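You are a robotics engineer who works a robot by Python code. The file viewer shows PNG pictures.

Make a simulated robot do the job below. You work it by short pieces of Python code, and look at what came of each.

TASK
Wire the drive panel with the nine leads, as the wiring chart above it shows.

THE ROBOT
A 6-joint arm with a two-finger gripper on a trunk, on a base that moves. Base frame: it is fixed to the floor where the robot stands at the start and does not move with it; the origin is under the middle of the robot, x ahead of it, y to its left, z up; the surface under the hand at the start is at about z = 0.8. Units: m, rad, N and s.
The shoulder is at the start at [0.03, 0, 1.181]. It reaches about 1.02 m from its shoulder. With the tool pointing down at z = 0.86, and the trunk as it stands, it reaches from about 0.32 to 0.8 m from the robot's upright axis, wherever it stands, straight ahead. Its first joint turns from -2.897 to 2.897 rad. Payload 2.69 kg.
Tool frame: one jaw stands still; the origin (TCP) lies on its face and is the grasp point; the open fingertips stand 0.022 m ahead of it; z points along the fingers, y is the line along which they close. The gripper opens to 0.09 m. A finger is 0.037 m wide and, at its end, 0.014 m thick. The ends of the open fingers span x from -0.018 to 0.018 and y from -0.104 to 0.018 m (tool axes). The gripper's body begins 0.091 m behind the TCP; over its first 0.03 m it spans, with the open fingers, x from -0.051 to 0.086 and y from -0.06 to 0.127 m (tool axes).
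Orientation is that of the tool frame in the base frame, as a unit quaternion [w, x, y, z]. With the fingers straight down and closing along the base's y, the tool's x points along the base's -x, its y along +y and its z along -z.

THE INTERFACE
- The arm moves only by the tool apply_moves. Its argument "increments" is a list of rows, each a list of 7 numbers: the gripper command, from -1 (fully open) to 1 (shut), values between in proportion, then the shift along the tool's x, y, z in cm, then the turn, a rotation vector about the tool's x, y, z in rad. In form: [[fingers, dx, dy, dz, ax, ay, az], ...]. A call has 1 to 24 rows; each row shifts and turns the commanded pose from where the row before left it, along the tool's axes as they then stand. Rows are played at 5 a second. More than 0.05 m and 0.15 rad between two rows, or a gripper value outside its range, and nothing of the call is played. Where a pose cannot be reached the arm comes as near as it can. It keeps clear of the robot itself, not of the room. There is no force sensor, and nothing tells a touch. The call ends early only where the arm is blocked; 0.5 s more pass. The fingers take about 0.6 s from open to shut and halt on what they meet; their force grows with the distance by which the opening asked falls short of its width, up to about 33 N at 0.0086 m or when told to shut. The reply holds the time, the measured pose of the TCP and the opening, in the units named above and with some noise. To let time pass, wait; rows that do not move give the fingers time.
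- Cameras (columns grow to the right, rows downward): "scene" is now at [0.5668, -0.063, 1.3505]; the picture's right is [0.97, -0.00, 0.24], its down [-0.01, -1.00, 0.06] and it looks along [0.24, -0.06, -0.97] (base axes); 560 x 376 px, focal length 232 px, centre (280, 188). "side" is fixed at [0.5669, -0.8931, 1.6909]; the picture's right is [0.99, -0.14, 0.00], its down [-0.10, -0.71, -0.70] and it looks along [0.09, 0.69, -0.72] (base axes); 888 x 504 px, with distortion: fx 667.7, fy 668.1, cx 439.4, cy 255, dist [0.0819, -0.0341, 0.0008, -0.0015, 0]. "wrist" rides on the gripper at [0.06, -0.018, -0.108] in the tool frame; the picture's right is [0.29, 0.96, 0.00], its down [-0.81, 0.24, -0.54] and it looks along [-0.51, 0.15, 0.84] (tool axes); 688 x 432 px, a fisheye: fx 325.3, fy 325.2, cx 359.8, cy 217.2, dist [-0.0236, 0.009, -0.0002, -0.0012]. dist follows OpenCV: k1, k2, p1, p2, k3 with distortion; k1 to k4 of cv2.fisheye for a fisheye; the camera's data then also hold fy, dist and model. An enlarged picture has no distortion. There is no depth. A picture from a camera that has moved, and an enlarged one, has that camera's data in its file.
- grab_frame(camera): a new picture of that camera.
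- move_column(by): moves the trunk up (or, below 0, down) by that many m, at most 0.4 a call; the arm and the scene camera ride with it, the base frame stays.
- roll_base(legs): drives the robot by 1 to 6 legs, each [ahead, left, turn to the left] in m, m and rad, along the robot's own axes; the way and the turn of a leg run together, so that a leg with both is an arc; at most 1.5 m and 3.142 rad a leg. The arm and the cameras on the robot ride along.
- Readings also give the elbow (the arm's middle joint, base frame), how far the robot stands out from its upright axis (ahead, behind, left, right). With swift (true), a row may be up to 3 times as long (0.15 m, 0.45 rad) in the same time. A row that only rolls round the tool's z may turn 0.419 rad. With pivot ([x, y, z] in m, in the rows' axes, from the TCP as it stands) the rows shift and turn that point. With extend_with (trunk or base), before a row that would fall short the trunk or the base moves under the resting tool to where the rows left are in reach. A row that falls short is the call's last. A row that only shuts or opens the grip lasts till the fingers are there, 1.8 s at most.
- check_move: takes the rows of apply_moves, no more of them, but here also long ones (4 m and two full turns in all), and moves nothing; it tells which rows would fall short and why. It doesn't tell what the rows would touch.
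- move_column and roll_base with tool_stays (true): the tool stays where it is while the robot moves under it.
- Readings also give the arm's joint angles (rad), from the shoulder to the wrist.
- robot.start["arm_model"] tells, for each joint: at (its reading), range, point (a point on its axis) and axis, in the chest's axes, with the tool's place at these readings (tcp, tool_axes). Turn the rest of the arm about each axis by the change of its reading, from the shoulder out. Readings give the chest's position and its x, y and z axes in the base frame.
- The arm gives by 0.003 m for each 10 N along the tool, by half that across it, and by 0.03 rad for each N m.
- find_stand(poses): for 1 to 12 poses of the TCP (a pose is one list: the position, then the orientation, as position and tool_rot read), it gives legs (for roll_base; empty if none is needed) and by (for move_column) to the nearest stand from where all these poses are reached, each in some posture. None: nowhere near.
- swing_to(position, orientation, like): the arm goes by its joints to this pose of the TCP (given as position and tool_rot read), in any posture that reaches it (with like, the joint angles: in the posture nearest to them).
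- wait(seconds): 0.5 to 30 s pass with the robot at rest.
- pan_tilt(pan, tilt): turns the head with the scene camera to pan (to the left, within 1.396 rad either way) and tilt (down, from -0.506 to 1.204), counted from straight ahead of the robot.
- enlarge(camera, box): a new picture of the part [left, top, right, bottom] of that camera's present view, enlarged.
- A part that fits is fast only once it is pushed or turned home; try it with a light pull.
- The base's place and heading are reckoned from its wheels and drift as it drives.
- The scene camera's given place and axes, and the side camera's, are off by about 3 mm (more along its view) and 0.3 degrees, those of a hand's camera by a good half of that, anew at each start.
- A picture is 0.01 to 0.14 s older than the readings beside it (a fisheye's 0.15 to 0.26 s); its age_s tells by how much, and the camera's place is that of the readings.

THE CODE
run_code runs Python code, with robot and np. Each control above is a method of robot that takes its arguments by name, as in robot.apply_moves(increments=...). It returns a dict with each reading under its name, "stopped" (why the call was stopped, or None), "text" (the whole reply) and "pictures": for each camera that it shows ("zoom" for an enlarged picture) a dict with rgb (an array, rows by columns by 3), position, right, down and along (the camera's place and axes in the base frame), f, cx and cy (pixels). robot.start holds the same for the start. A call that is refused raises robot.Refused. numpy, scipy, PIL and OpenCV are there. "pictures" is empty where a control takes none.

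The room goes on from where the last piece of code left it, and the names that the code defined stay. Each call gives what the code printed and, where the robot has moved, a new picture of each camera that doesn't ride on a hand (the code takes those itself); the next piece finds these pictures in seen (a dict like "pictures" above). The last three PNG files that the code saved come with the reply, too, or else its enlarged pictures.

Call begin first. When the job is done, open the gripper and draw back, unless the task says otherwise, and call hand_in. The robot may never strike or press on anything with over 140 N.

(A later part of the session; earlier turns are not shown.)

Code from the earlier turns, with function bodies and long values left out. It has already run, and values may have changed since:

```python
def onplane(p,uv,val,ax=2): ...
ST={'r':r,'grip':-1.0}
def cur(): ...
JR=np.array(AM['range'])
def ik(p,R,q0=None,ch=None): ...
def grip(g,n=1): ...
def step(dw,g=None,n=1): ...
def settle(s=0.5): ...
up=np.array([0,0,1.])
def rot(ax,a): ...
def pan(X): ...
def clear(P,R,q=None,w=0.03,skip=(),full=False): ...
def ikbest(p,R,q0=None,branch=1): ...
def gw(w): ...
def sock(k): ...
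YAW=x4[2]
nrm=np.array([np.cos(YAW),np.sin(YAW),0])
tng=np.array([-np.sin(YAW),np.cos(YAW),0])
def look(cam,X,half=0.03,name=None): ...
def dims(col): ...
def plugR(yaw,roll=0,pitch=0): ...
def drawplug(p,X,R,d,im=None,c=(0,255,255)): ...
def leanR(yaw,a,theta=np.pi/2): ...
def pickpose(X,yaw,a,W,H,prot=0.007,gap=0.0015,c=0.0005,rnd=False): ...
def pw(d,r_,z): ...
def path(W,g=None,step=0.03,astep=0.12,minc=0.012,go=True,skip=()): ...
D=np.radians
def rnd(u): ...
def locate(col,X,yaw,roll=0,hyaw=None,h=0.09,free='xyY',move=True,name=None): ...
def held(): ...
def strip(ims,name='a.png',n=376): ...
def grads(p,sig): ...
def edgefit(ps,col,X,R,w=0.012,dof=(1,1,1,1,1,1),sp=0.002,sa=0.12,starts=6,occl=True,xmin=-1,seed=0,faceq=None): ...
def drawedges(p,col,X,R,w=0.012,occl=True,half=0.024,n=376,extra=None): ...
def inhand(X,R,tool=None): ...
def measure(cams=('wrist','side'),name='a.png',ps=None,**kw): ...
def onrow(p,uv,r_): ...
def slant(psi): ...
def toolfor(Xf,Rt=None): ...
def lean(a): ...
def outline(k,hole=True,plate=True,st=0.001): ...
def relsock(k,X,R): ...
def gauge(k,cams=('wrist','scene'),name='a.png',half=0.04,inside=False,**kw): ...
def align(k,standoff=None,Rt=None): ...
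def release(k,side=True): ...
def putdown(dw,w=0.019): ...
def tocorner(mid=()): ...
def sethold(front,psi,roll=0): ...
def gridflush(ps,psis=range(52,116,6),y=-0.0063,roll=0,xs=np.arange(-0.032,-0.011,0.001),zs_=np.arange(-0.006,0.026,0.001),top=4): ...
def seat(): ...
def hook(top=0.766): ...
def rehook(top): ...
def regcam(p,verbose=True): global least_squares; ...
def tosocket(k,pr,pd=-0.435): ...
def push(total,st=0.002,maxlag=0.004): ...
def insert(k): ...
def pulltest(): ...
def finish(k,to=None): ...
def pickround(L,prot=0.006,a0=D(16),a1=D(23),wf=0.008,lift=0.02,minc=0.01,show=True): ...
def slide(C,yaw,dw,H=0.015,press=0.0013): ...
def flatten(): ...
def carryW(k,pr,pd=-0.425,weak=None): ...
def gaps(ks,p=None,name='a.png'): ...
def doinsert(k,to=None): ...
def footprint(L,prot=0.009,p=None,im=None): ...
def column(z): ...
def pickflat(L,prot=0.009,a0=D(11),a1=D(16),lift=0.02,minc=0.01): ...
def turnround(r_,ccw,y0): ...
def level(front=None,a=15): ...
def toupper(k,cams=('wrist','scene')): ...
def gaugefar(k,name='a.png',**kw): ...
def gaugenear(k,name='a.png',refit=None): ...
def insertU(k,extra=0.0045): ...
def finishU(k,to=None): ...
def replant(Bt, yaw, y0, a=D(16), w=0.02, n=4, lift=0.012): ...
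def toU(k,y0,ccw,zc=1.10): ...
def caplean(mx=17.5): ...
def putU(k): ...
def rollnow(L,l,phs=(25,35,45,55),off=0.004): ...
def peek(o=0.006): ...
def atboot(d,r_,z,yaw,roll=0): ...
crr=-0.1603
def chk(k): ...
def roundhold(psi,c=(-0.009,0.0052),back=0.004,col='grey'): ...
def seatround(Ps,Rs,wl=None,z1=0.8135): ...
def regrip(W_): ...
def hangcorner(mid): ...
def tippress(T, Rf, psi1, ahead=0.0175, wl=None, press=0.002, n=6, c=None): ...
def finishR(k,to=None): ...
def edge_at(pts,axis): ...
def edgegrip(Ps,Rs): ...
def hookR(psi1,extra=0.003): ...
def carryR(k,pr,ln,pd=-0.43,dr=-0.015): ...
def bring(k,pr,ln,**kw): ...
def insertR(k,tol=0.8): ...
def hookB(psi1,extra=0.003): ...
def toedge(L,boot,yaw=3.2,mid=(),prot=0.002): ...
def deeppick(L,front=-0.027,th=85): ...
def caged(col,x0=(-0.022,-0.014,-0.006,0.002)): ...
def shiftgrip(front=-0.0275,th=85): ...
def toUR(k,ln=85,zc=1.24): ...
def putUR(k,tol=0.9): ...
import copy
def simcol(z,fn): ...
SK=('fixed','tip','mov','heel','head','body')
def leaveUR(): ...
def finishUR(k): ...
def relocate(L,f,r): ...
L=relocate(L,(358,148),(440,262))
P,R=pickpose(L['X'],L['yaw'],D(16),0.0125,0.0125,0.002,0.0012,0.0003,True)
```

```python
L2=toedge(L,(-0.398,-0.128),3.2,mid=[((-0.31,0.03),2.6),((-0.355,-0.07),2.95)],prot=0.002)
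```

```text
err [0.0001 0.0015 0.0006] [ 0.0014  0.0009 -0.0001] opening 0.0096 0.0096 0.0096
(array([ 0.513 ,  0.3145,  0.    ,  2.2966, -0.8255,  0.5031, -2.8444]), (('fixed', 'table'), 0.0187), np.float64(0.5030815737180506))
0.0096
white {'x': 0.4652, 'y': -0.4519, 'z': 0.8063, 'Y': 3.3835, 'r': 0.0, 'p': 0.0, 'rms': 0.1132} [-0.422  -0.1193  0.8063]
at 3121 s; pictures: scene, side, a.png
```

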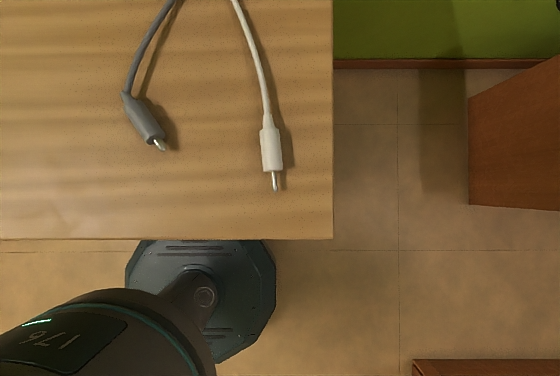

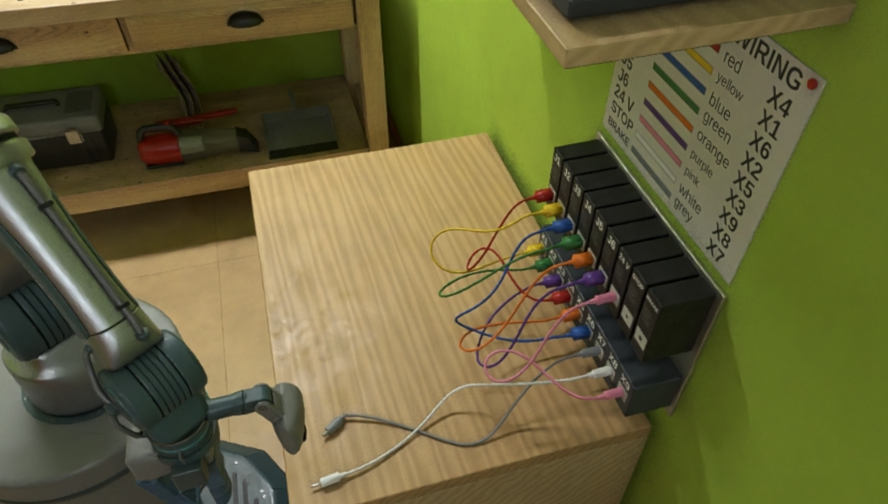

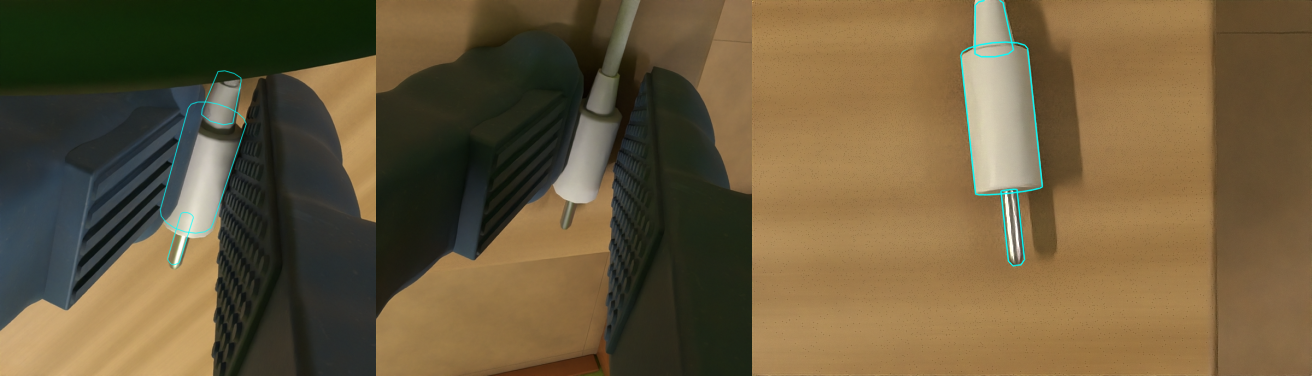

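```python
L=L2
ims=deeppick(L);strip(ims+[caged('white')])
```

```text
[ 0.7555  0.4425  0.      2.0796 -0.0022  0.6203  2.3823]
[-0.0008  0.0009  0.0008] [ 0.0001 -0.0009 -0.001 ]
0.0152 [-0.4089 -0.003   0.0144]
{'front': array([12.9, -6.5,  8.2]), 'psi': np.float64(90.0), 'skew': np.float64(19.5), 'roll': np.float64(-0.2)} 0.707 front [-0.396   0.0036  0.0062] rear [-0.3715  0.0124  0.0062]
at 3142 s; pictures: scene, side, a.png
```

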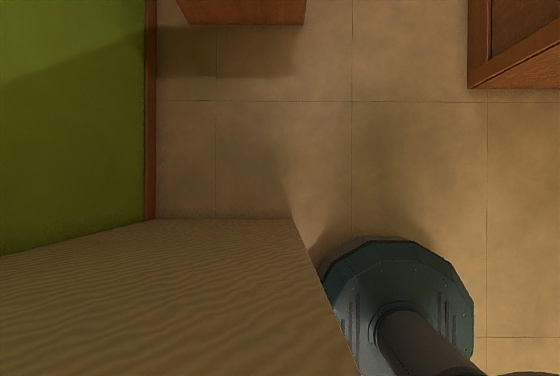

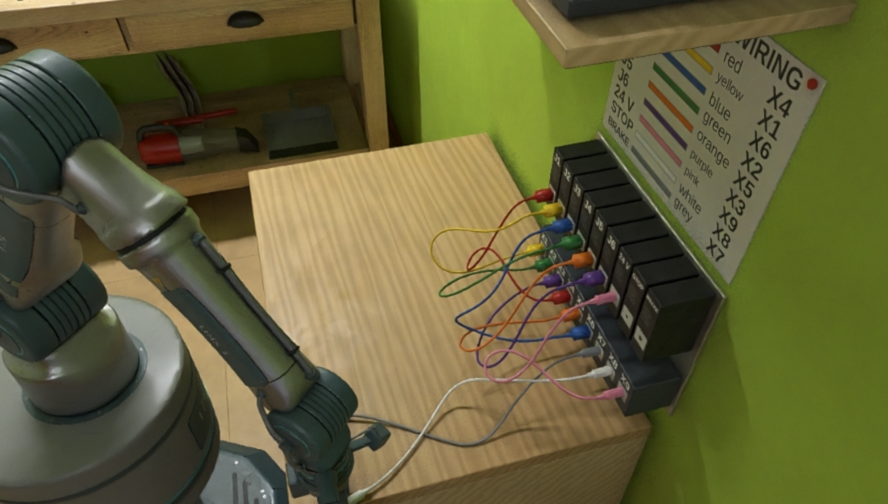

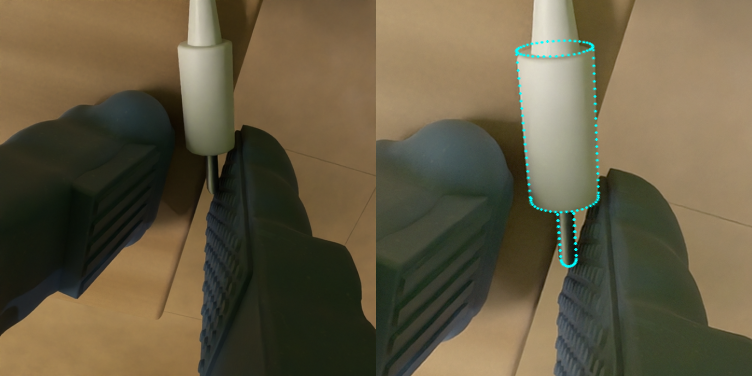

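```python
zc=lambda w:-0.083+np.sqrt(0.0926**2-(0.041-w)**2)
def recage(dn,w0=0.028,dt=0.0):
    W_=dims(ST['hold']['col'])['W']
    zp=cur()[0][2];z=0.8+0.0095+zc(w0);step([0,0,z-zp]+tng*dt);zp=z;grip(gw(w0),2)
    step(nrm*dn,n=max(2,int(abs(dn)/0.005)));settle()
    im=look('wrist',cur()[0]+cur()[1]@[-0.002,-0.006,0.008],0.035)['rgb']
    for w in np.linspace(w0,W_+0.0025,int((w0-W_)/0.004)+1)[1:]:
        z=0.8+0.0095+zc(w);ST['grip']=gw(w);step([0,0,z-zp]);zp=z;step([0,0,0])
    settle(1);print(ST['r']['opening'],np.round(pan(cur()[0])[0]-[0,crr,0.8],4));return [im]
ims=recage(0.027);strip(ims+[caged('white')])
```

```text
0.0145 [-0.3834 -0.0008  0.0163]
{'front': array([-12. ,  -5.7,  10.1]), 'psi': np.float64(89.8), 'skew': np.float64(6.3), 'roll': np.float64(-0.0)} 0.62 front [-0.3954  0.0048  0.0062] rear [-0.3696  0.0078  0.0062]
at 3149 s; pictures: scene, side, a.png
```

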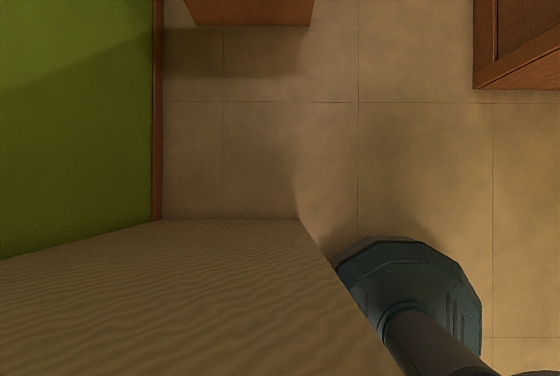

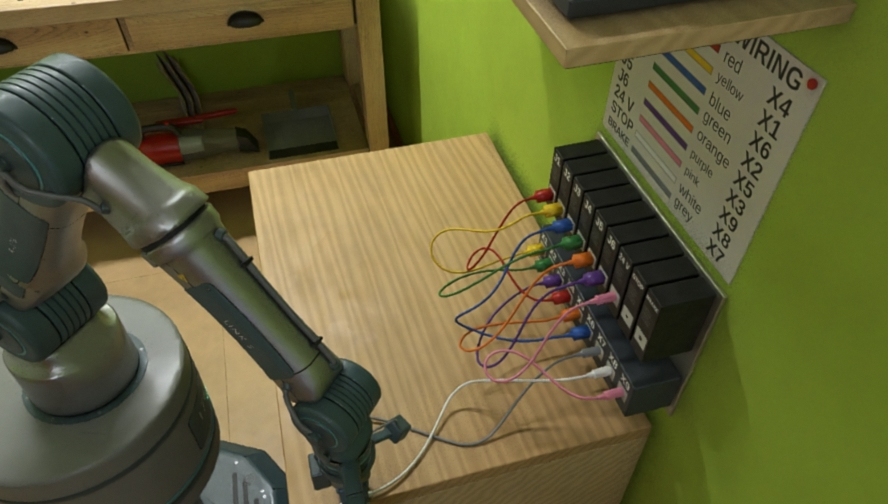

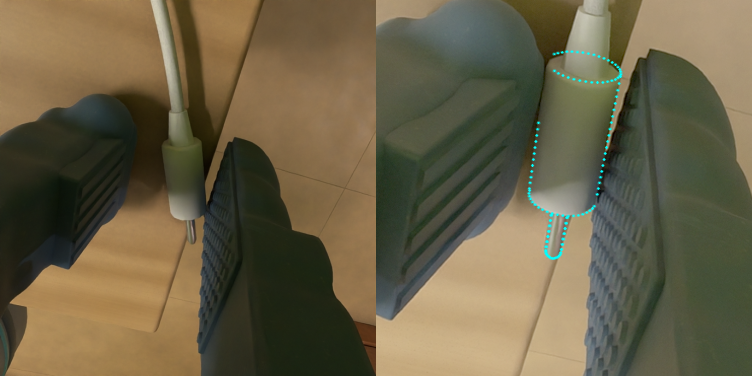

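```python
strip(shiftgrip())
```

```text
{'front': array([-26.7,  -6.9,  12.9]), 'psi': np.float64(85.2), 'skew': np.float64(9.9), 'roll': np.float64(0.0)} 0.642 front [-0.3948  0.0049  0.0062] rear [-0.3692  0.0092  0.0062]
z 0.8154 0.0117 0.0112 0.0112
in hand {'front': array([-25.5,  -5. ,  12.1]), 'psi': np.float64(82.2), 'skew': np.float64(-0.8), 'roll': np.float64(0.0)} score 0.642
at 3159 s; pictures: scene, side, a.png
```

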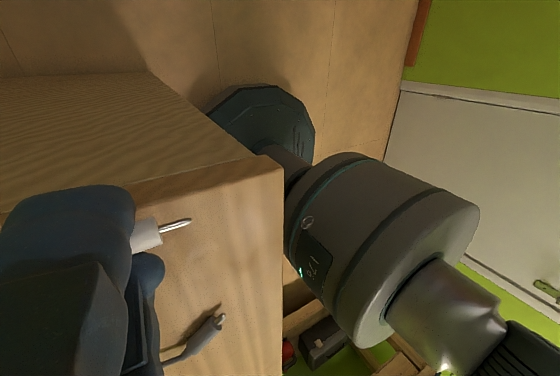

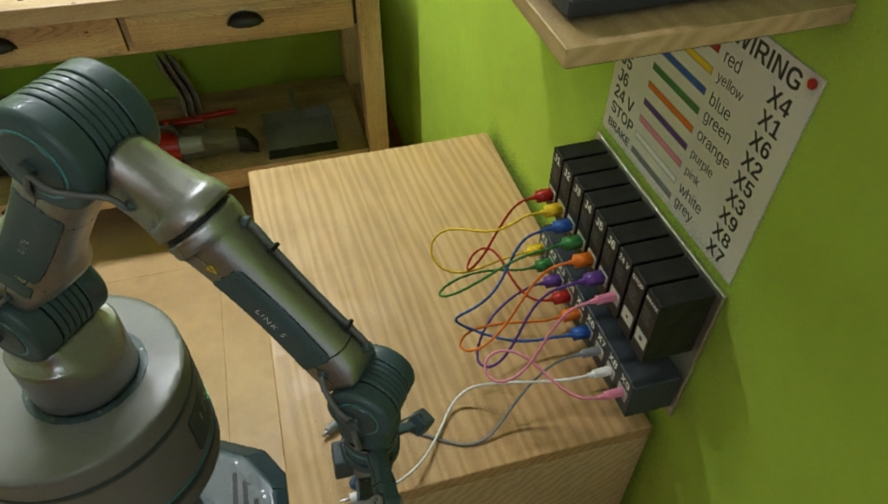

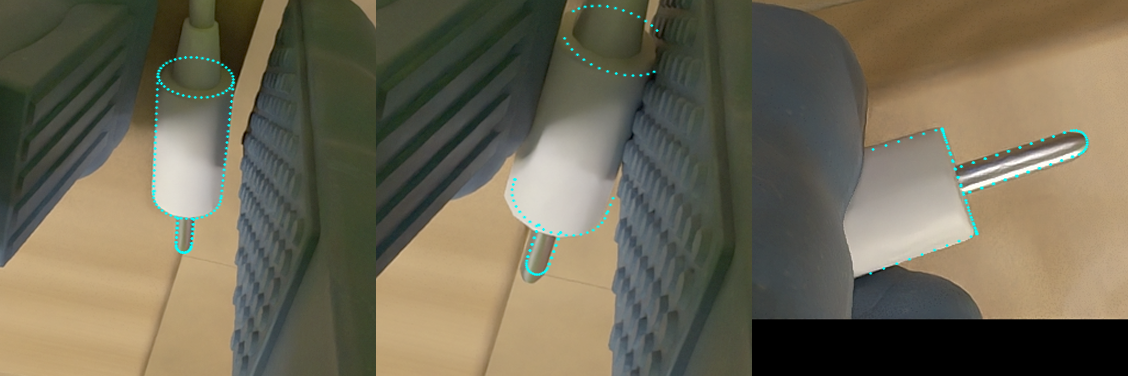

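```python
flatten()
def reach(k,ln,z):
    P,R=toolfor(sock(k)+nrm*0.006,lean(D(ln)));cp=np.array(ST['r']['chest position']);cp[2]=z
    old=ST['r'];r=dict(old);r['chest position']=list(cp);ST['r']=r
    try:
        q,e=ik(P,R,[0.33,1.1,0,0.9,0.1,1.1,-0.4]);P,R=toolfor(sock(k),lean(D(ln)));return np.round(q,2),round(e,4),clear(P,R,q,0.012,full=True)[:4],clear(P,R,q,0.012,SK+('dark',))
    finally: ST['r']=old
for z in(1.16,1.2,1.24):
    for ln in(85,): print(z,ln,reach('STOP',ln,z))
print(JR)
```

```text
1.16 85 (array([ 0.38,  1.05,  0.  ,  0.81,  0.14,  1.19, -0.43]), np.float64(0.0), [(('fixed', 'mods'), 0.0061), (('tip', 'mods'), 0.0079), (('mov', 'mods'), 0.0107), (('heel', 'mods'), 0.011)], (('ring', 'mods'), 0.0459))
1.2 85 (array([ 0.38,  1.09,  0.  ,  0.84,  0.14,  1.12, -0.44]), np.float64(0.0), [(('fixed', 'mods'), 0.0061), (('tip', 'mods'), 0.0079), (('mov', 'mods'), 0.0107), (('heel', 'mods'), 0.011)], (('fore', 'shelf'), 0.0431))
1.24 85 (array([ 0.38,  1.13,  0.  ,  0.86,  0.15,  1.06, -0.45]), np.float64(0.0), [(('fixed', 'mods'), 0.0061), (('tip', 'mods'), 0.0079), (('mov', 'mods'), 0.0107), (('heel', 'mods'), 0.011)], (('fore', 'shelf'), 0.031))
[[-2.8623  2.8623]
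 [-1.4661  2.0595]
 [ 0.      0.    ]
 [ 0.0349  2.5656]
 [-2.8623  2.8623]
 [-2.0071  2.0071]
 [-3.002   3.002 ]]
at 3159 s; pictures: none, as the robot has not moved
```

```python
ims=toUR('STOP',ln=85,zc=1.17)
```

```text
(array([ 0.5597,  0.3763,  0.    ,  1.4475,  0.1528,  1.2522, -0.6025]), (('fixed', 'table'), 0.034), np.float64(0.8743415688051634))
(array([ 0.4085,  0.8945,  0.    ,  1.1463,  0.157 ,  1.0158, -0.4853]), (('dark', 'mods'), 0.0417), np.float64(0.8461291375962056))
reg wrist 134 [-0.6 -0.6 -0.4  0.3 -0.9 -0.4] med 0.06
reg scene 172 [-0.1 -0.7 -0.7  0.4 -0.1  1.7] med 0.07
hand {'front': array([-24.7,  -5.2,  10.5]), 'psi': np.float64(83.4), 'skew': np.float64(-1.6), 'roll': np.float64(0.0)} score 0.725
STOP {'tip': [-33.5, 2.1, 2.1], 'front': [-47.5, 2.5, 1.8], 'yaw': -1.6, 'pitch': 1.2}
[ 0.3812  1.0552  0.      0.825   0.1368  1.1897 -0.4554] [(('fixed', 'mods'), 0.0055), (('tip', 'mods'), 0.0064), (('mov', 'mods'), 0.0086), (('heel', 'mods'), 0.0092), (('head', 'mods'), 0.0132), (('body', 'mods'), 0.0155)]
at 3176 s; pictures: scene, side, a.png
```

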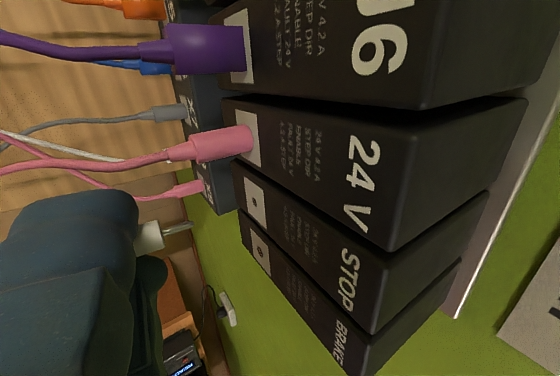

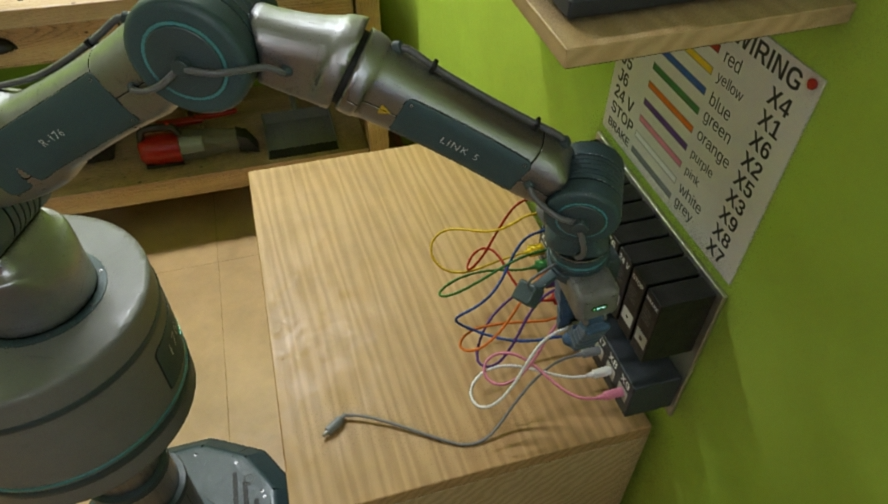

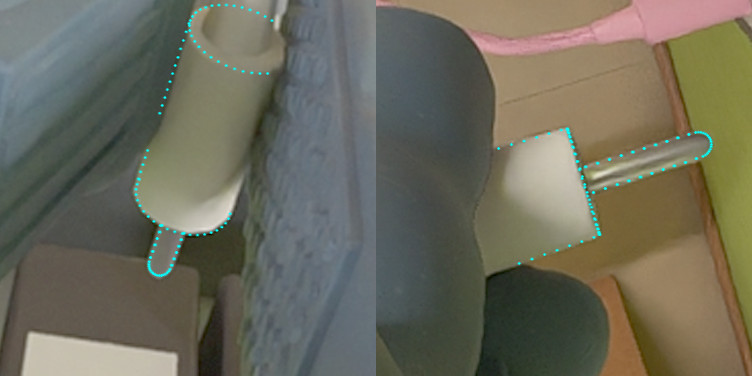

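```python
putUR('STOP',tol=0.55)
```

```text
reg wrist 138 [-0.4 -0.5 -0.2 -0.1  0.6 -2.6] med 0.1
reg scene 156 [ 0.  -0.7 -0.7  0.2 -0.2  1.6] med 0.06
hand {'front': array([-25.2,  -4.7,  10.6]), 'psi': np.float64(83.9), 'skew': np.float64(-1.1), 'roll': np.float64(0.0)} score 0.719
STOP {'tip': [-28.2, 0.1, -0.2], 'front': [-42.2, -0.0, -0.3], 'yaw': 0.2, 'pitch': 0.4}
reg wrist 51 [-0.1 -0.4  0.3  0.8  0.2  0.4] med 0.03
STOP {'tip': [-6.6, 0.1, 0.1], 'front': [-20.6, 0.1, 0.1], 'yaw': 0.1, 'pitch': -0.3}
reg wrist 52 [-0.5 -0.5 -0.8  0.8 -0.7 -0.9] med 0.04
STOP {'tip': [-3.8, -0.2, -0.4], 'front': [-17.8, -0.2, -0.4], 'yaw': 0.2, 'pitch': -0.2}
-1.9>0.1 0.0>1.3 2.0>3.3 3.9>4.3 5.8>4.6 7.7>8.5 | lat 1.0 z -1.4 open 0.0112
9.6>8.6 11.4>7.6 13.2>9.6 15.1>12.8 16.9>15.0 18.8>15.0 | lat 1.2 z 0.6 open 0.0111
reg wrist 77 [-0.2 -0.9 -0.4  2.9 -0.6 -0.3] med 0.05
STOP {'tip': [13.9, 0.0, -0.4], 'front': [-0.1, 0.1, -0.2], 'yaw': -0.3, 'pitch': -0.6}
at 3193 s; pictures: scene, side, a.png
```

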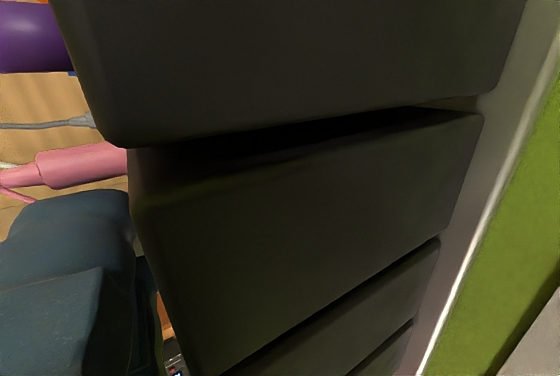

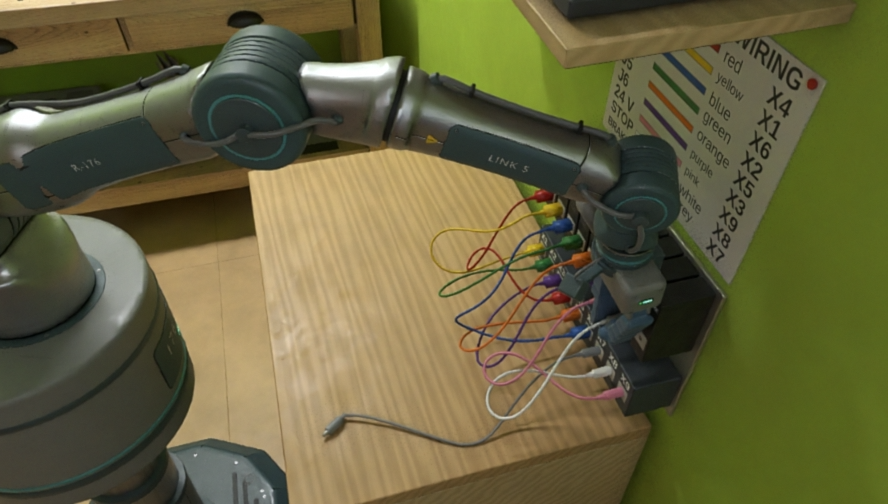

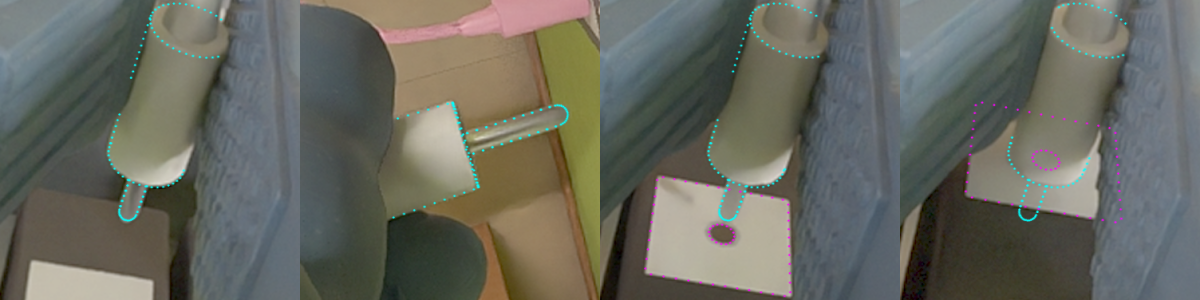

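```python
ok=finishUR('STOP')
if ok: _=gaps(['STOP','24V','X8'])
```

```text
16.8>15.1 14.8>15.0 12.8>14.9 | lat 1.3 z 0.2 open 0.0111
15.4>14.9 18.0>15.0 | lat 1.4 z 0.5 open 0.0111
15.3>15.0 | lat 1.4 z 0.4 open 0.0111
give 0.2
drift [0. 0. 0.]
(array([ 0.4102,  0.8701,  0.    ,  1.1047,  0.1463,  1.1043, -0.4947]), (('fore', 'shelf'), 0.028), np.float64(1.1043305983199434))
depth of shoulder (mm) {'STOP': -0.6, '24V': -0.2, 'X8': -0.3}
at 3211 s; pictures: scene, side, a.png
```

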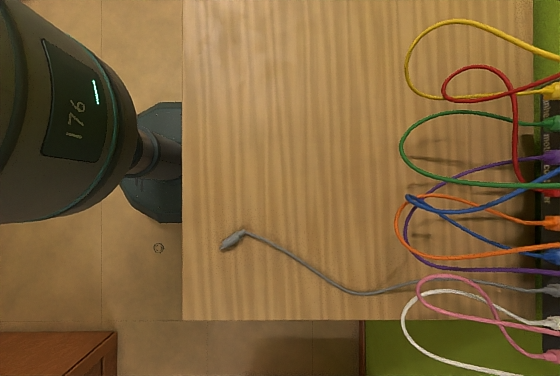

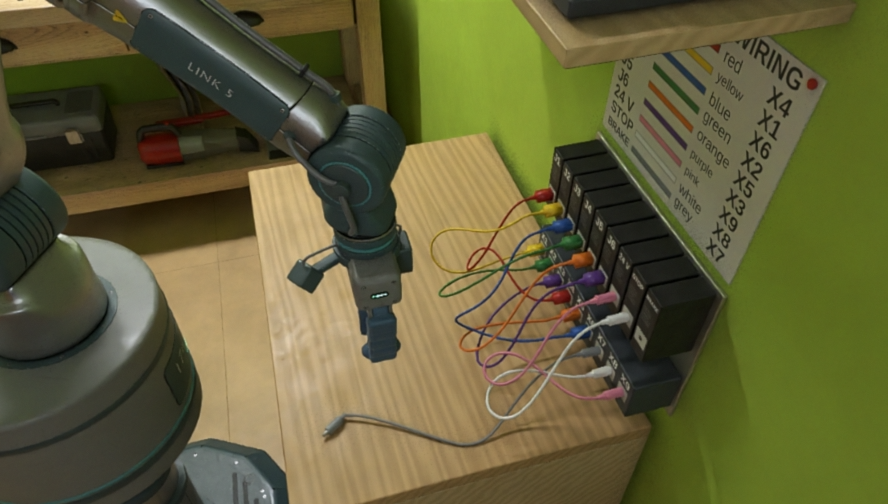

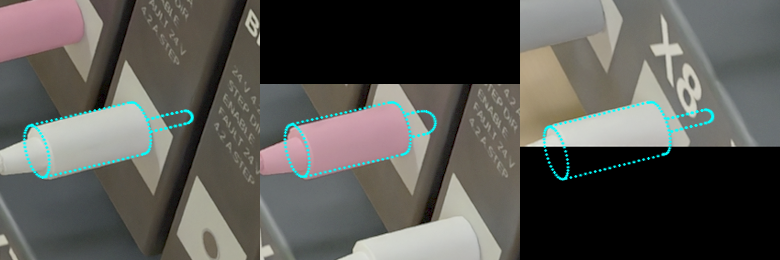

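```python
a=gaps(['STOP']);b=gaps(['X8'])
column(0.99)
L=locate('grey',pw(-0.408,-0.05,0.806),3.95,hyaw=YAW,h=0.08)
strip(a+b,'b.png');strip([L['im'],footprint(L,0.002)])
```

```text
depth of shoulder (mm) {'STOP': -0.5}
depth of shoulder (mm) {'X8': 0.3}
grey {'x': 0.4741, 'y': -0.3736, 'z': 0.8064, 'Y': 3.8775, 'r': 0.0, 'p': 0.0, 'rms': 0.2015} [-0.4023 -0.0431  0.8064]
at 3217 s; pictures: scene, side, b.png, a.png
```

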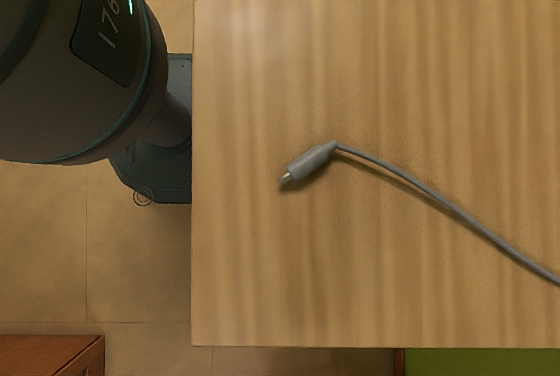

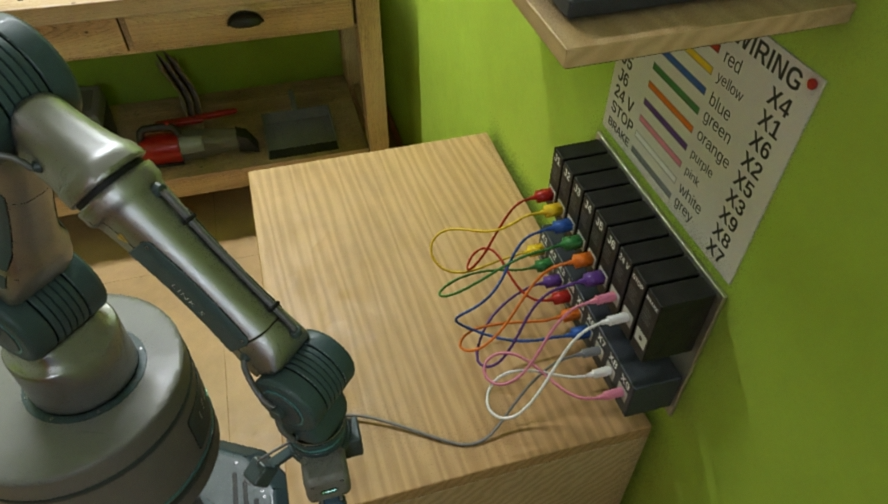

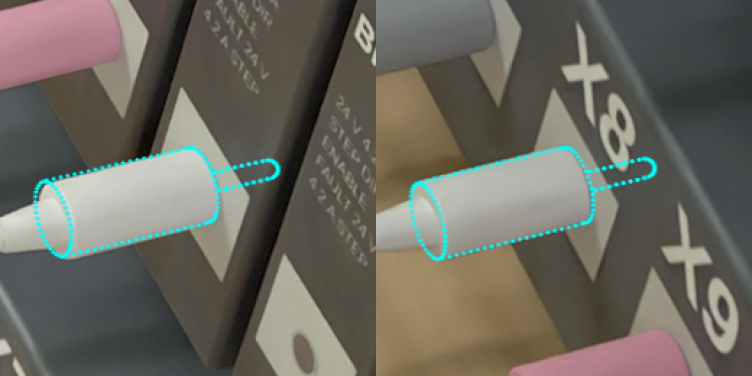

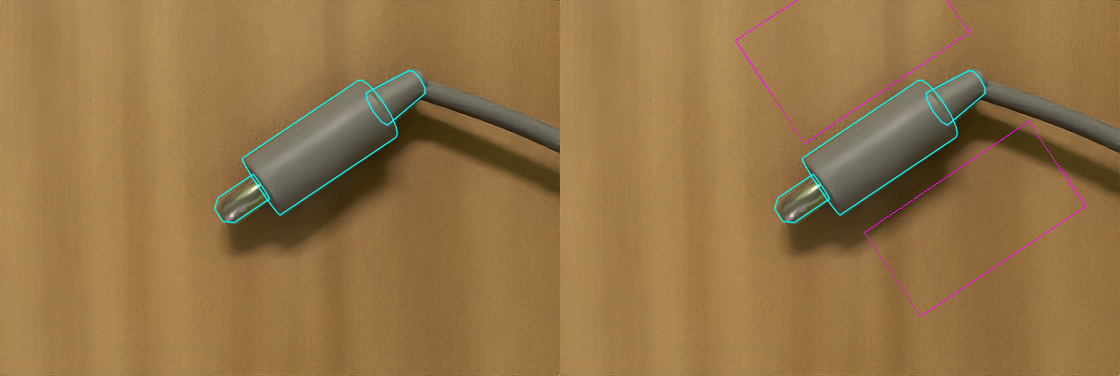

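```python
W_=0.0127
P,R=pickpose(L['X'],L['yaw'],D(16),W_,W_,-0.002,0.0012,0.0003,True);qa=ikbest(P,R);print(qa)
P1,R1=pickpose(L['X'],L['yaw'],D(23),W_,W_,-0.002,0.0,-0.0005,True);print(ik(P1,R1,qa))
for yw,a in((3.4,8),(3.3,8),(3.4,12),(3.3,4),(3.5,12)):
    Xt=pw(-0.42,-0.133,0.8064);Rt_=leanR(yw,D(a));Pt=Xt-Rt_@(R1.T@(L['X']-P1));print(yw,a,ik(Pt,Rt_,qa),pan(Pt),clear(Pt,Rt_,None,0.012))
print(ST['r']['joint angles'])
```

```text
[ 0.4027  0.2719  0.      2.4172 -0.613   0.2613  2.7158]
(array([ 0.3864,  0.2462,  0.    ,  2.4514, -0.9002,  0.2348,  3.002 ]), np.float64(0.019247519434425903))
3.4 8 (array([ 0.6509,  0.3854,  0.    ,  2.1943, -0.2216,  0.4739,  2.5591]), np.float64(8.0910799812311e-12)) [[-0.4036 -0.1357  0.819 ]] (('fixed', 'table'), -0.0028)
3.3 8 (array([ 0.6493,  0.3907,  0.    ,  2.1847, -0.2351,  0.4903,  2.6713]), np.float64(4.576392153363187e-14)) [[-0.4039 -0.1373  0.819 ]] (('fixed', 'table'), -0.0028)
3.4 12 (array([ 0.6209,  0.3713,  0.    ,  2.2312, -0.3833,  0.4235,  2.7374]), np.float64(2.008527012300843e-11)) [[-0.4037 -0.1348  0.8193]] (('fixed', 'table'), -0.0022)
3.3 4 (array([ 0.6804,  0.4063,  0.    ,  2.1504, -0.105 ,  0.5421,  2.5255]), np.float64(1.3694290140773307e-10)) [[-0.4039 -0.1382  0.8187]] (('fixed', 'table'), -0.0033)
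3.5 12 (array([ 0.6261,  0.3642,  0.    ,  2.2441, -0.3636,  0.3985,  2.6172]), np.float64(1.8080203075032917e-13)) [[-0.4036 -0.1332  0.8193]] (('fixed', 'table'), -0.0022)
[0.763, 0.332, 0.0, 2.032, -0.005, 0.777, -0.77]
at 3217 s; pictures: none, as the robot has not moved
```

```python
h=np.array([np.cos(L['yaw']),np.sin(L['yaw']),0])
Lr=dict(L,X=L['X']-0.026*h,yaw=L['yaw']-np.pi)
P,R=pickpose(Lr['X'],Lr['yaw'],D(16),W_,W_,-0.0065,0.0012,0.0003,True);qa=ikbest(P,R);print(qa,clear(P,R,qa,0.018,full=True))
P1,R1=pickpose(Lr['X'],Lr['yaw'],D(23),W_,W_,-0.0065,0.0,-0.0005,True);print(ik(P1,R1,qa))
M=rot(up,3.25-L['yaw']);B0=L['X']-0.035*h;Pt=pw(-0.385,-0.133,B0[2])+M@(P1-B0);print(ik(Pt,M@R1,qa),clear(Pt,M@R1,None,0.018,full=True))
strip([footprint(Lr,-0.0065)])
```

```text
[ 0.5524  0.4503  0.      2.0937  0.1465  0.8595 -1.2646] [(('fixed', 'table'), 0.0003), (('tip', 'table'), 0.0011), (('heel', 'table'), 0.0022), (('mov', 'table'), 0.0126)]
(array([ 0.5773,  0.5178,  0.    ,  2.011 ,  0.1777,  0.994 , -1.305 ]), np.float64(1.1621081386478642e-13))
(array([ 0.8437,  0.5546,  0.    ,  1.9386,  0.3276,  0.9742, -1.0476]), np.float64(1.1084992570582002e-12)) [(('tip', 'table'), -0.0032), (('fixed', 'table'), -0.0005), (('heel', 'table'), 0.0034), (('mov', 'table'), 0.0079)]
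at 3217 s; pictures: a.png
```

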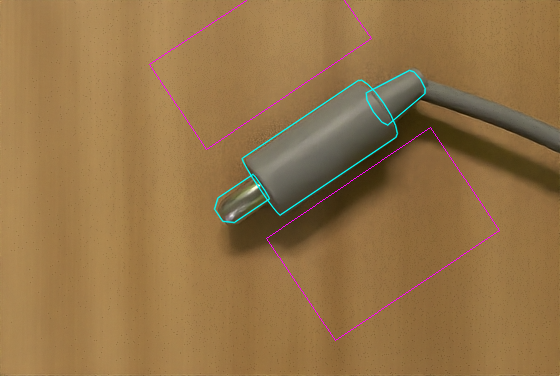

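```python
def toedgeRev(L,boot,yaw,mid=(),prot=-0.0065):
    h0=np.array([np.cos(L['yaw']),np.sin(L['yaw']),0]);Lr=dict(L,X=L['X']-0.026*h0,yaw=L['yaw']-np.pi)
    ims=pickround(Lr,prot=prot,wf=0.0075,lift=0.02,show=False)
    if ST['r']['opening']<0.0085: strip(ims);raise Exception('not held')
    P,R=cur();X=held()[0]+0.026*h0;B0=X-0.035*h0;W=[]
    for b,yw in list(mid)+[(boot,yaw)]:
        M=rot(up,yw-L['yaw']);W.append((pw(b[0],b[1],B0[2])+M@(P-B0),M@R))
    print(path(W,go=False));path(W,step=0.008,astep=0.07,minc=0.004);settle(2);print(ST['r']['opening'])
    P,R=cur();step([0,0,0.8195-P[2]],n=5);settle();X=held()[0]+0.026*np.array([np.cos(yaw),np.sin(yaw),0])
    grip(gw(0.017),2);settle(1.5);ims.append(look('wrist',X,0.03)['rgb']);ST['hold']=None
    step(-R[:,2]*0.012+R[:,1]*0.001,n=2);step(-R[:,2]*0.02,n=2);step([0,0,0.03],n=2);settle(1)
    L2=locate(L['col'],X,yaw,hyaw=YAW-np.pi/2,h=0.08);strip(ims+[L2['im']]);return L2
L2=toedgeRev(L,(-0.392,-0.131),3.25,mid=[((-0.383,-0.075),3.5)])
```

```text
err [-0.0012 -0.0015 -0.0001] [ 0.001  -0.0001  0.0015] opening 0.0098 0.0098 0.0098
(array([ 0.8499,  0.5029,  0.    ,  1.952 ,  0.312 ,  1.0083, -1.033 ]), (('fixed', 'table'), 0.0212), np.float64(1.0082719124060635))
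0.0098
grey {'x': 0.4631, 'y': -0.467, 'z': 0.8064, 'Y': 3.4407, 'r': 0.0, 'p': 0.0, 'rms': 0.134} [-0.4263 -0.134   0.8064]
at 3245 s; pictures: scene, side, a.png
```

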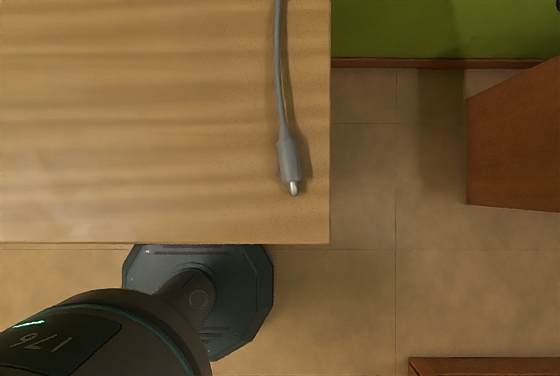

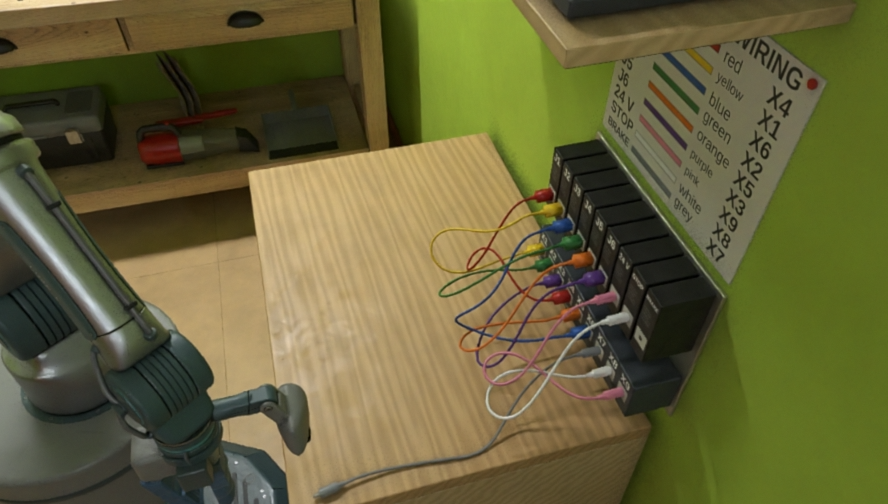

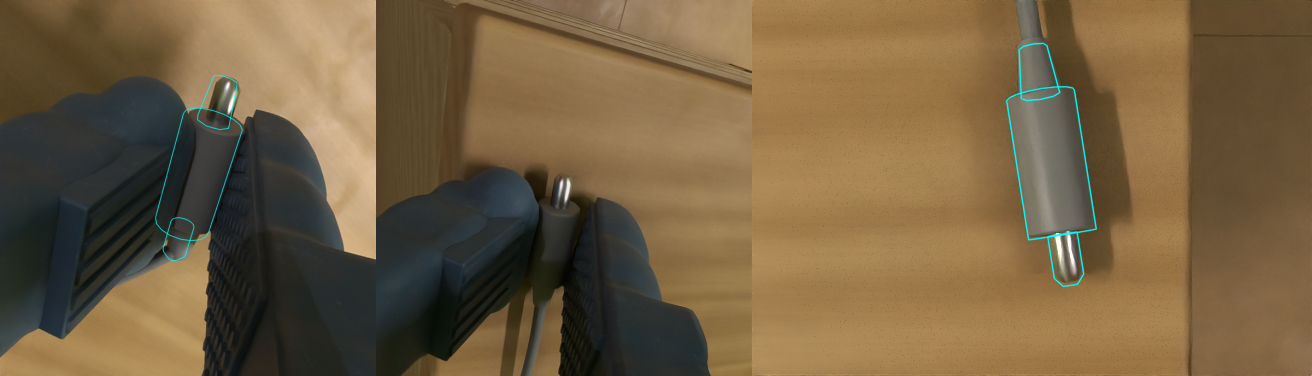

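```python
L=L2
ims=deeppick(L);strip(ims+[caged('grey')])
```

```text
[ 0.7653  0.4412  0.      2.0863 -0.0022  0.6148  2.3726]
[ 0.     -0.0017  0.0018] [-0.0003  0.002  -0.0004]
0.0148 [-0.4143 -0.0004  0.0141]
{'front': array([-10.5,  -6.5,   7.8]), 'psi': np.float64(89.9), 'skew': np.float64(5.2), 'roll': np.float64(-0.1)} 0.58 front [-0.4248  0.0061  0.0063] rear [-0.3989  0.0085  0.0063]
at 3262 s; pictures: scene, side, a.png
```

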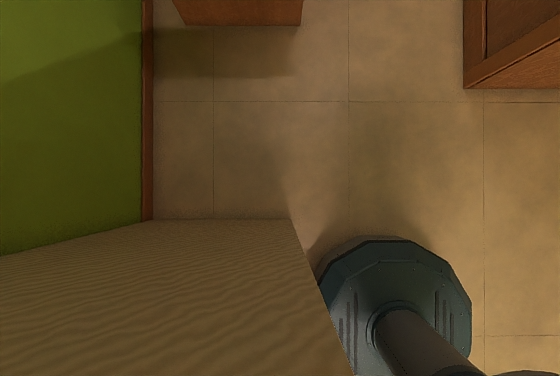

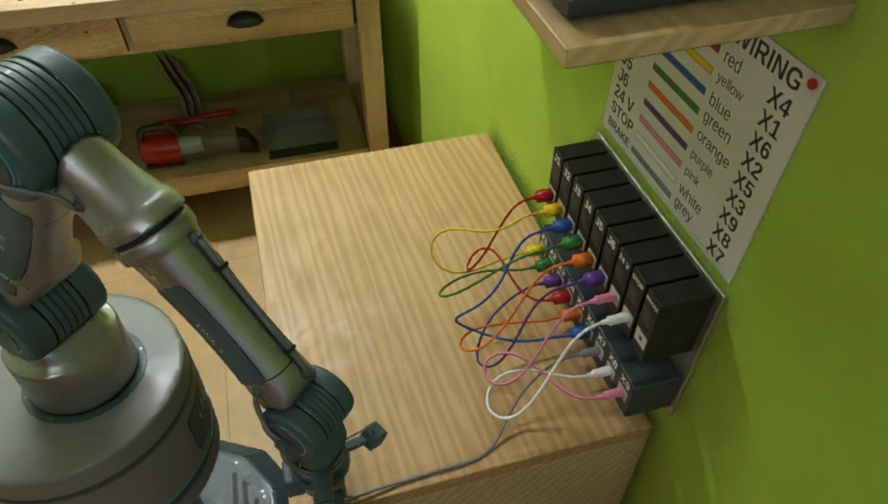

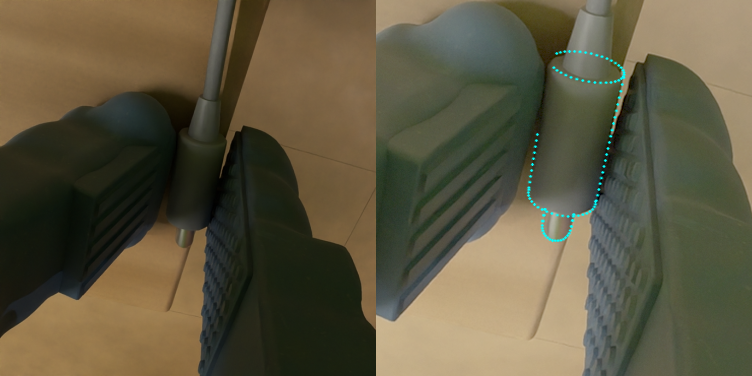

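```python
strip(shiftgrip())
h0=copy.deepcopy(ST['hold']);flatten()
for z in(1.16,1.2,1.24):
    for ln in(85,): print(z,ln,reach('BRAKE',ln,z))
ST['hold']=h0
```

```text
{'front': array([-24. ,  -7.1,  12.5]), 'psi': np.float64(85.3), 'skew': np.float64(14.7), 'roll': np.float64(-0.1)} 0.633 front [-0.4218  0.0051  0.0063] rear [-0.3967  0.0118  0.0063]
z 0.8141 0.0118 0.0113 0.0113
in hand {'front': array([-29.1,  -5.4,  11.4]), 'psi': np.float64(84.5), 'skew': np.float64(-1.6), 'roll': np.float64(0.0)} score 0.627
1.16 85 (array([ 0.42,  1.16,  0.  ,  0.59,  0.12,  1.35, -0.44]), np.float64(0.0), [(('fixed', 'mods'), 0.01), (('tip', 'mods'), 0.0111), (('head', 'mods'), 0.0137), (('mov', 'mods'), 0.0144)], (('ring', 'mods'), 0.0449))
1.2 85 (array([ 0.42,  1.19,  0.  ,  0.64,  0.12,  1.27, -0.45]), np.float64(0.0), [(('fixed', 'mods'), 0.01), (('tip', 'mods'), 0.0111), (('head', 'mods'), 0.0137), (('mov', 'mods'), 0.0144)], (('ring', 'mods'), 0.0449))
1.24 85 (array([ 0.42,  1.23,  0.  ,  0.66,  0.13,  1.2 , -0.46]), np.float64(0.0), [(('fixed', 'mods'), 0.01), (('tip', 'mods'), 0.0111), (('head', 'mods'), 0.0137), (('mov', 'mods'), 0.0144)], (('ring', 'mods'), 0.0449))
at 3274 s; pictures: scene, side, a.png
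```

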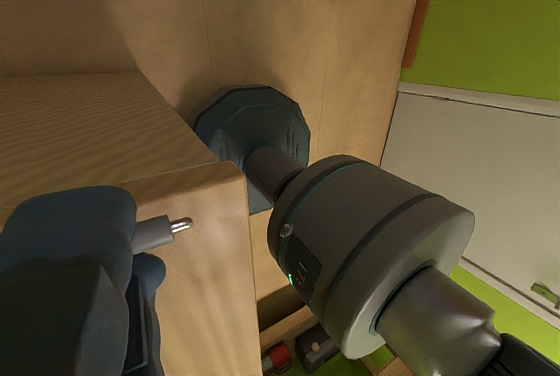

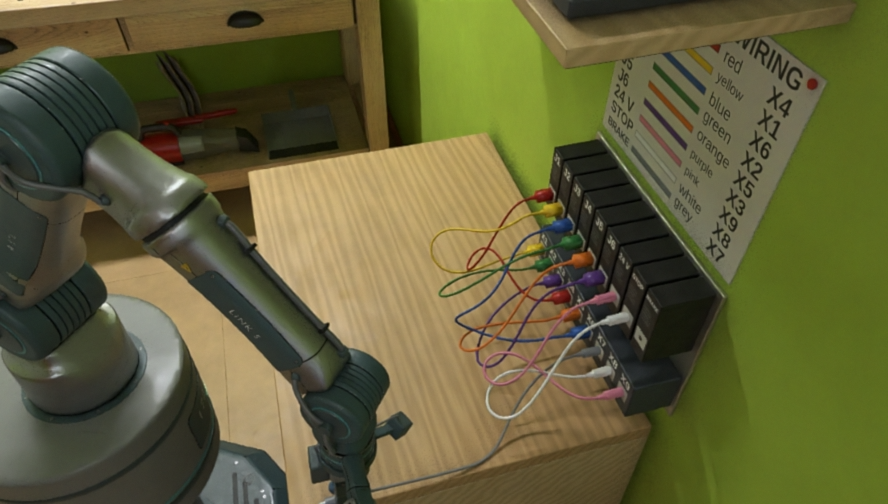

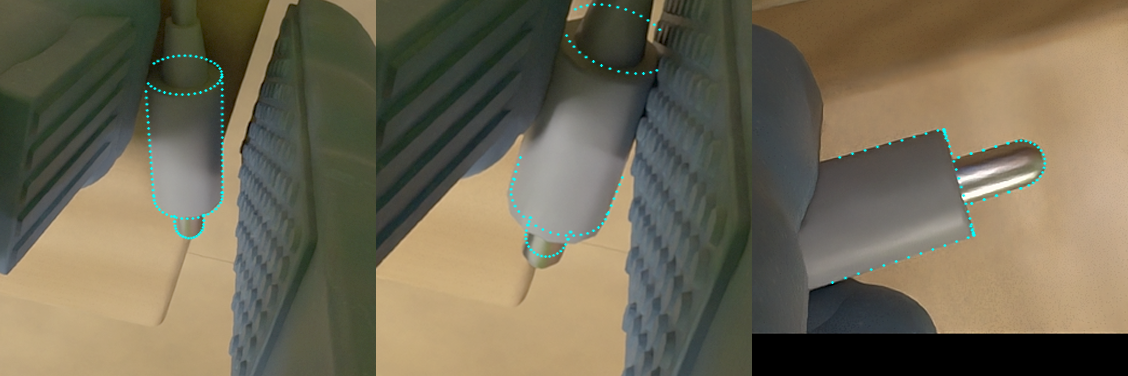

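```python
ims=toUR('BRAKE',ln=85,zc=1.2)
```

```text
(array([ 0.6027,  0.4457,  0.    ,  1.3456,  0.1289,  1.3233, -0.634 ]), (('fixed', 'table'), 0.0342), np.float64(0.8216440767796248))
(array([ 0.4484,  0.9927,  0.    ,  1.0172,  0.1348,  1.087 , -0.5099]), (('dark', 'mods'), 0.0365), np.float64(0.8888155348375754))
reg wrist 106 [-0.4 -0.2  0.  -0.2  0.1 -1.3] med 0.06
reg scene 127 [-0.  -0.7 -0.6  0.8  0.1  1. ] med 0.06
hand {'front': array([-30.5,  -6.3,  10.6]), 'psi': np.float64(86.3), 'skew': np.float64(-1.2), 'roll': np.float64(0.0)} score 0.685
BRAKE {'tip': [-32.1, 2.2, 1.4], 'front': [-41.6, 2.4, 1.0], 'yaw': -1.4, 'pitch': 1.9}
[ 0.4212  1.1613  0.      0.6699  0.1123  1.2882 -0.4742] [(('fixed', 'mods'), 0.0118), (('tip', 'mods'), 0.0121), (('head', 'mods'), 0.0131), (('mov', 'mods'), 0.0146), (('dark', 'mods'), 0.0172), (('heel', 'mods'), 0.0173)]
at 3292 s; pictures: scene, side, a.png
```

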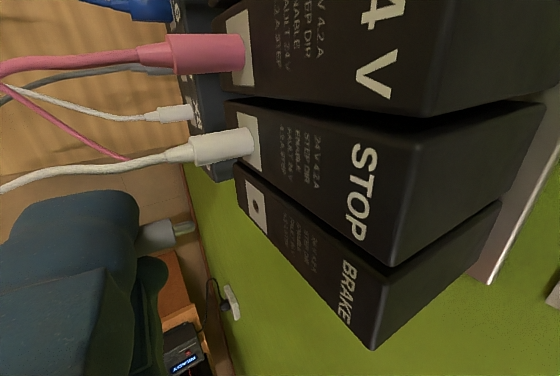

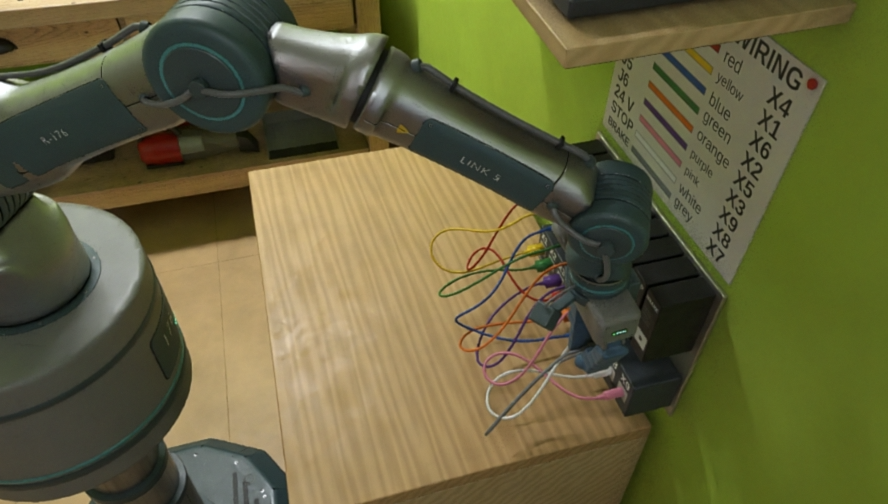

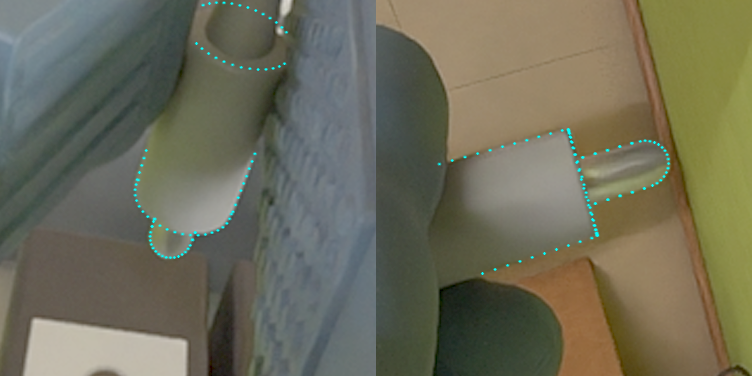

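```python
putUR('BRAKE',tol=0.8)
```

```text
reg wrist 109 [-0.4  0.2  0.1 -1.  -0.5 -0.9] med 0.05
reg scene 115 [ 0.1 -0.8 -0.6  1.1 -0.1  0.6] med 0.06
hand {'front': array([-30.2,  -5.8,  10.8]), 'psi': np.float64(85.5), 'skew': np.float64(-1.3), 'roll': np.float64(0.0)} score 0.672
BRAKE {'tip': [-28.5, -0.1, -0.6], 'front': [-38.0, -0.0, -0.5], 'yaw': -0.2, 'pitch': -0.9}
reg wrist 51 [ 0.1  0.   0.1 -0.2  0.2 -0.1] med 0.03
BRAKE {'tip': [-8.9, -0.8, 1.9], 'front': [-18.4, -0.9, 1.9], 'yaw': 0.3, 'pitch': 0.1}
reg wrist 48 [ 0.  -0.5 -0.5  0.7  0.4 -1.3] med 0.03
BRAKE {'tip': [-2.3, 0.9, 0.2], 'front': [-11.8, 0.9, 0.2], 'yaw': -0.2, 'pitch': 0.1}
reg wrist 48 [ 0.  -0.6 -0.6  0.8  0.  -1.4] med 0.04
BRAKE {'tip': [-2.4, 0.8, 0.1], 'front': [-11.9, 0.9, 0.0], 'yaw': -0.2, 'pitch': 0.1}
reg wrist 48 [-0.5 -0.7 -0.5  1.2 -0.1  0.3] med 0.04
BRAKE {'tip': [-1.9, -0.8, -0.4], 'front': [-11.4, -0.9, -0.4], 'yaw': 0.3, 'pitch': 0.1}
-0.1>-1.0 1.7>-0.6 3.4>0.6 5.2>3.0 | lat 0.4 z 0.5 open 0.0113
7.0>3.4 8.9>7.1 10.7>8.9 12.5>8.4 14.3>8.5 | lat 0.6 z 1.2 open 0.0113
reg wrist 36 [-0.4  0.  -0.1 -0.1 -0.7  0.1] med 0.04
BRAKE {'tip': [10.1, -0.1, -0.5], 'front': [0.6, -0.2, -0.4], 'yaw': 0.4, 'pitch': -0.5}
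at 3308 s; pictures: scene, side, a.png
```

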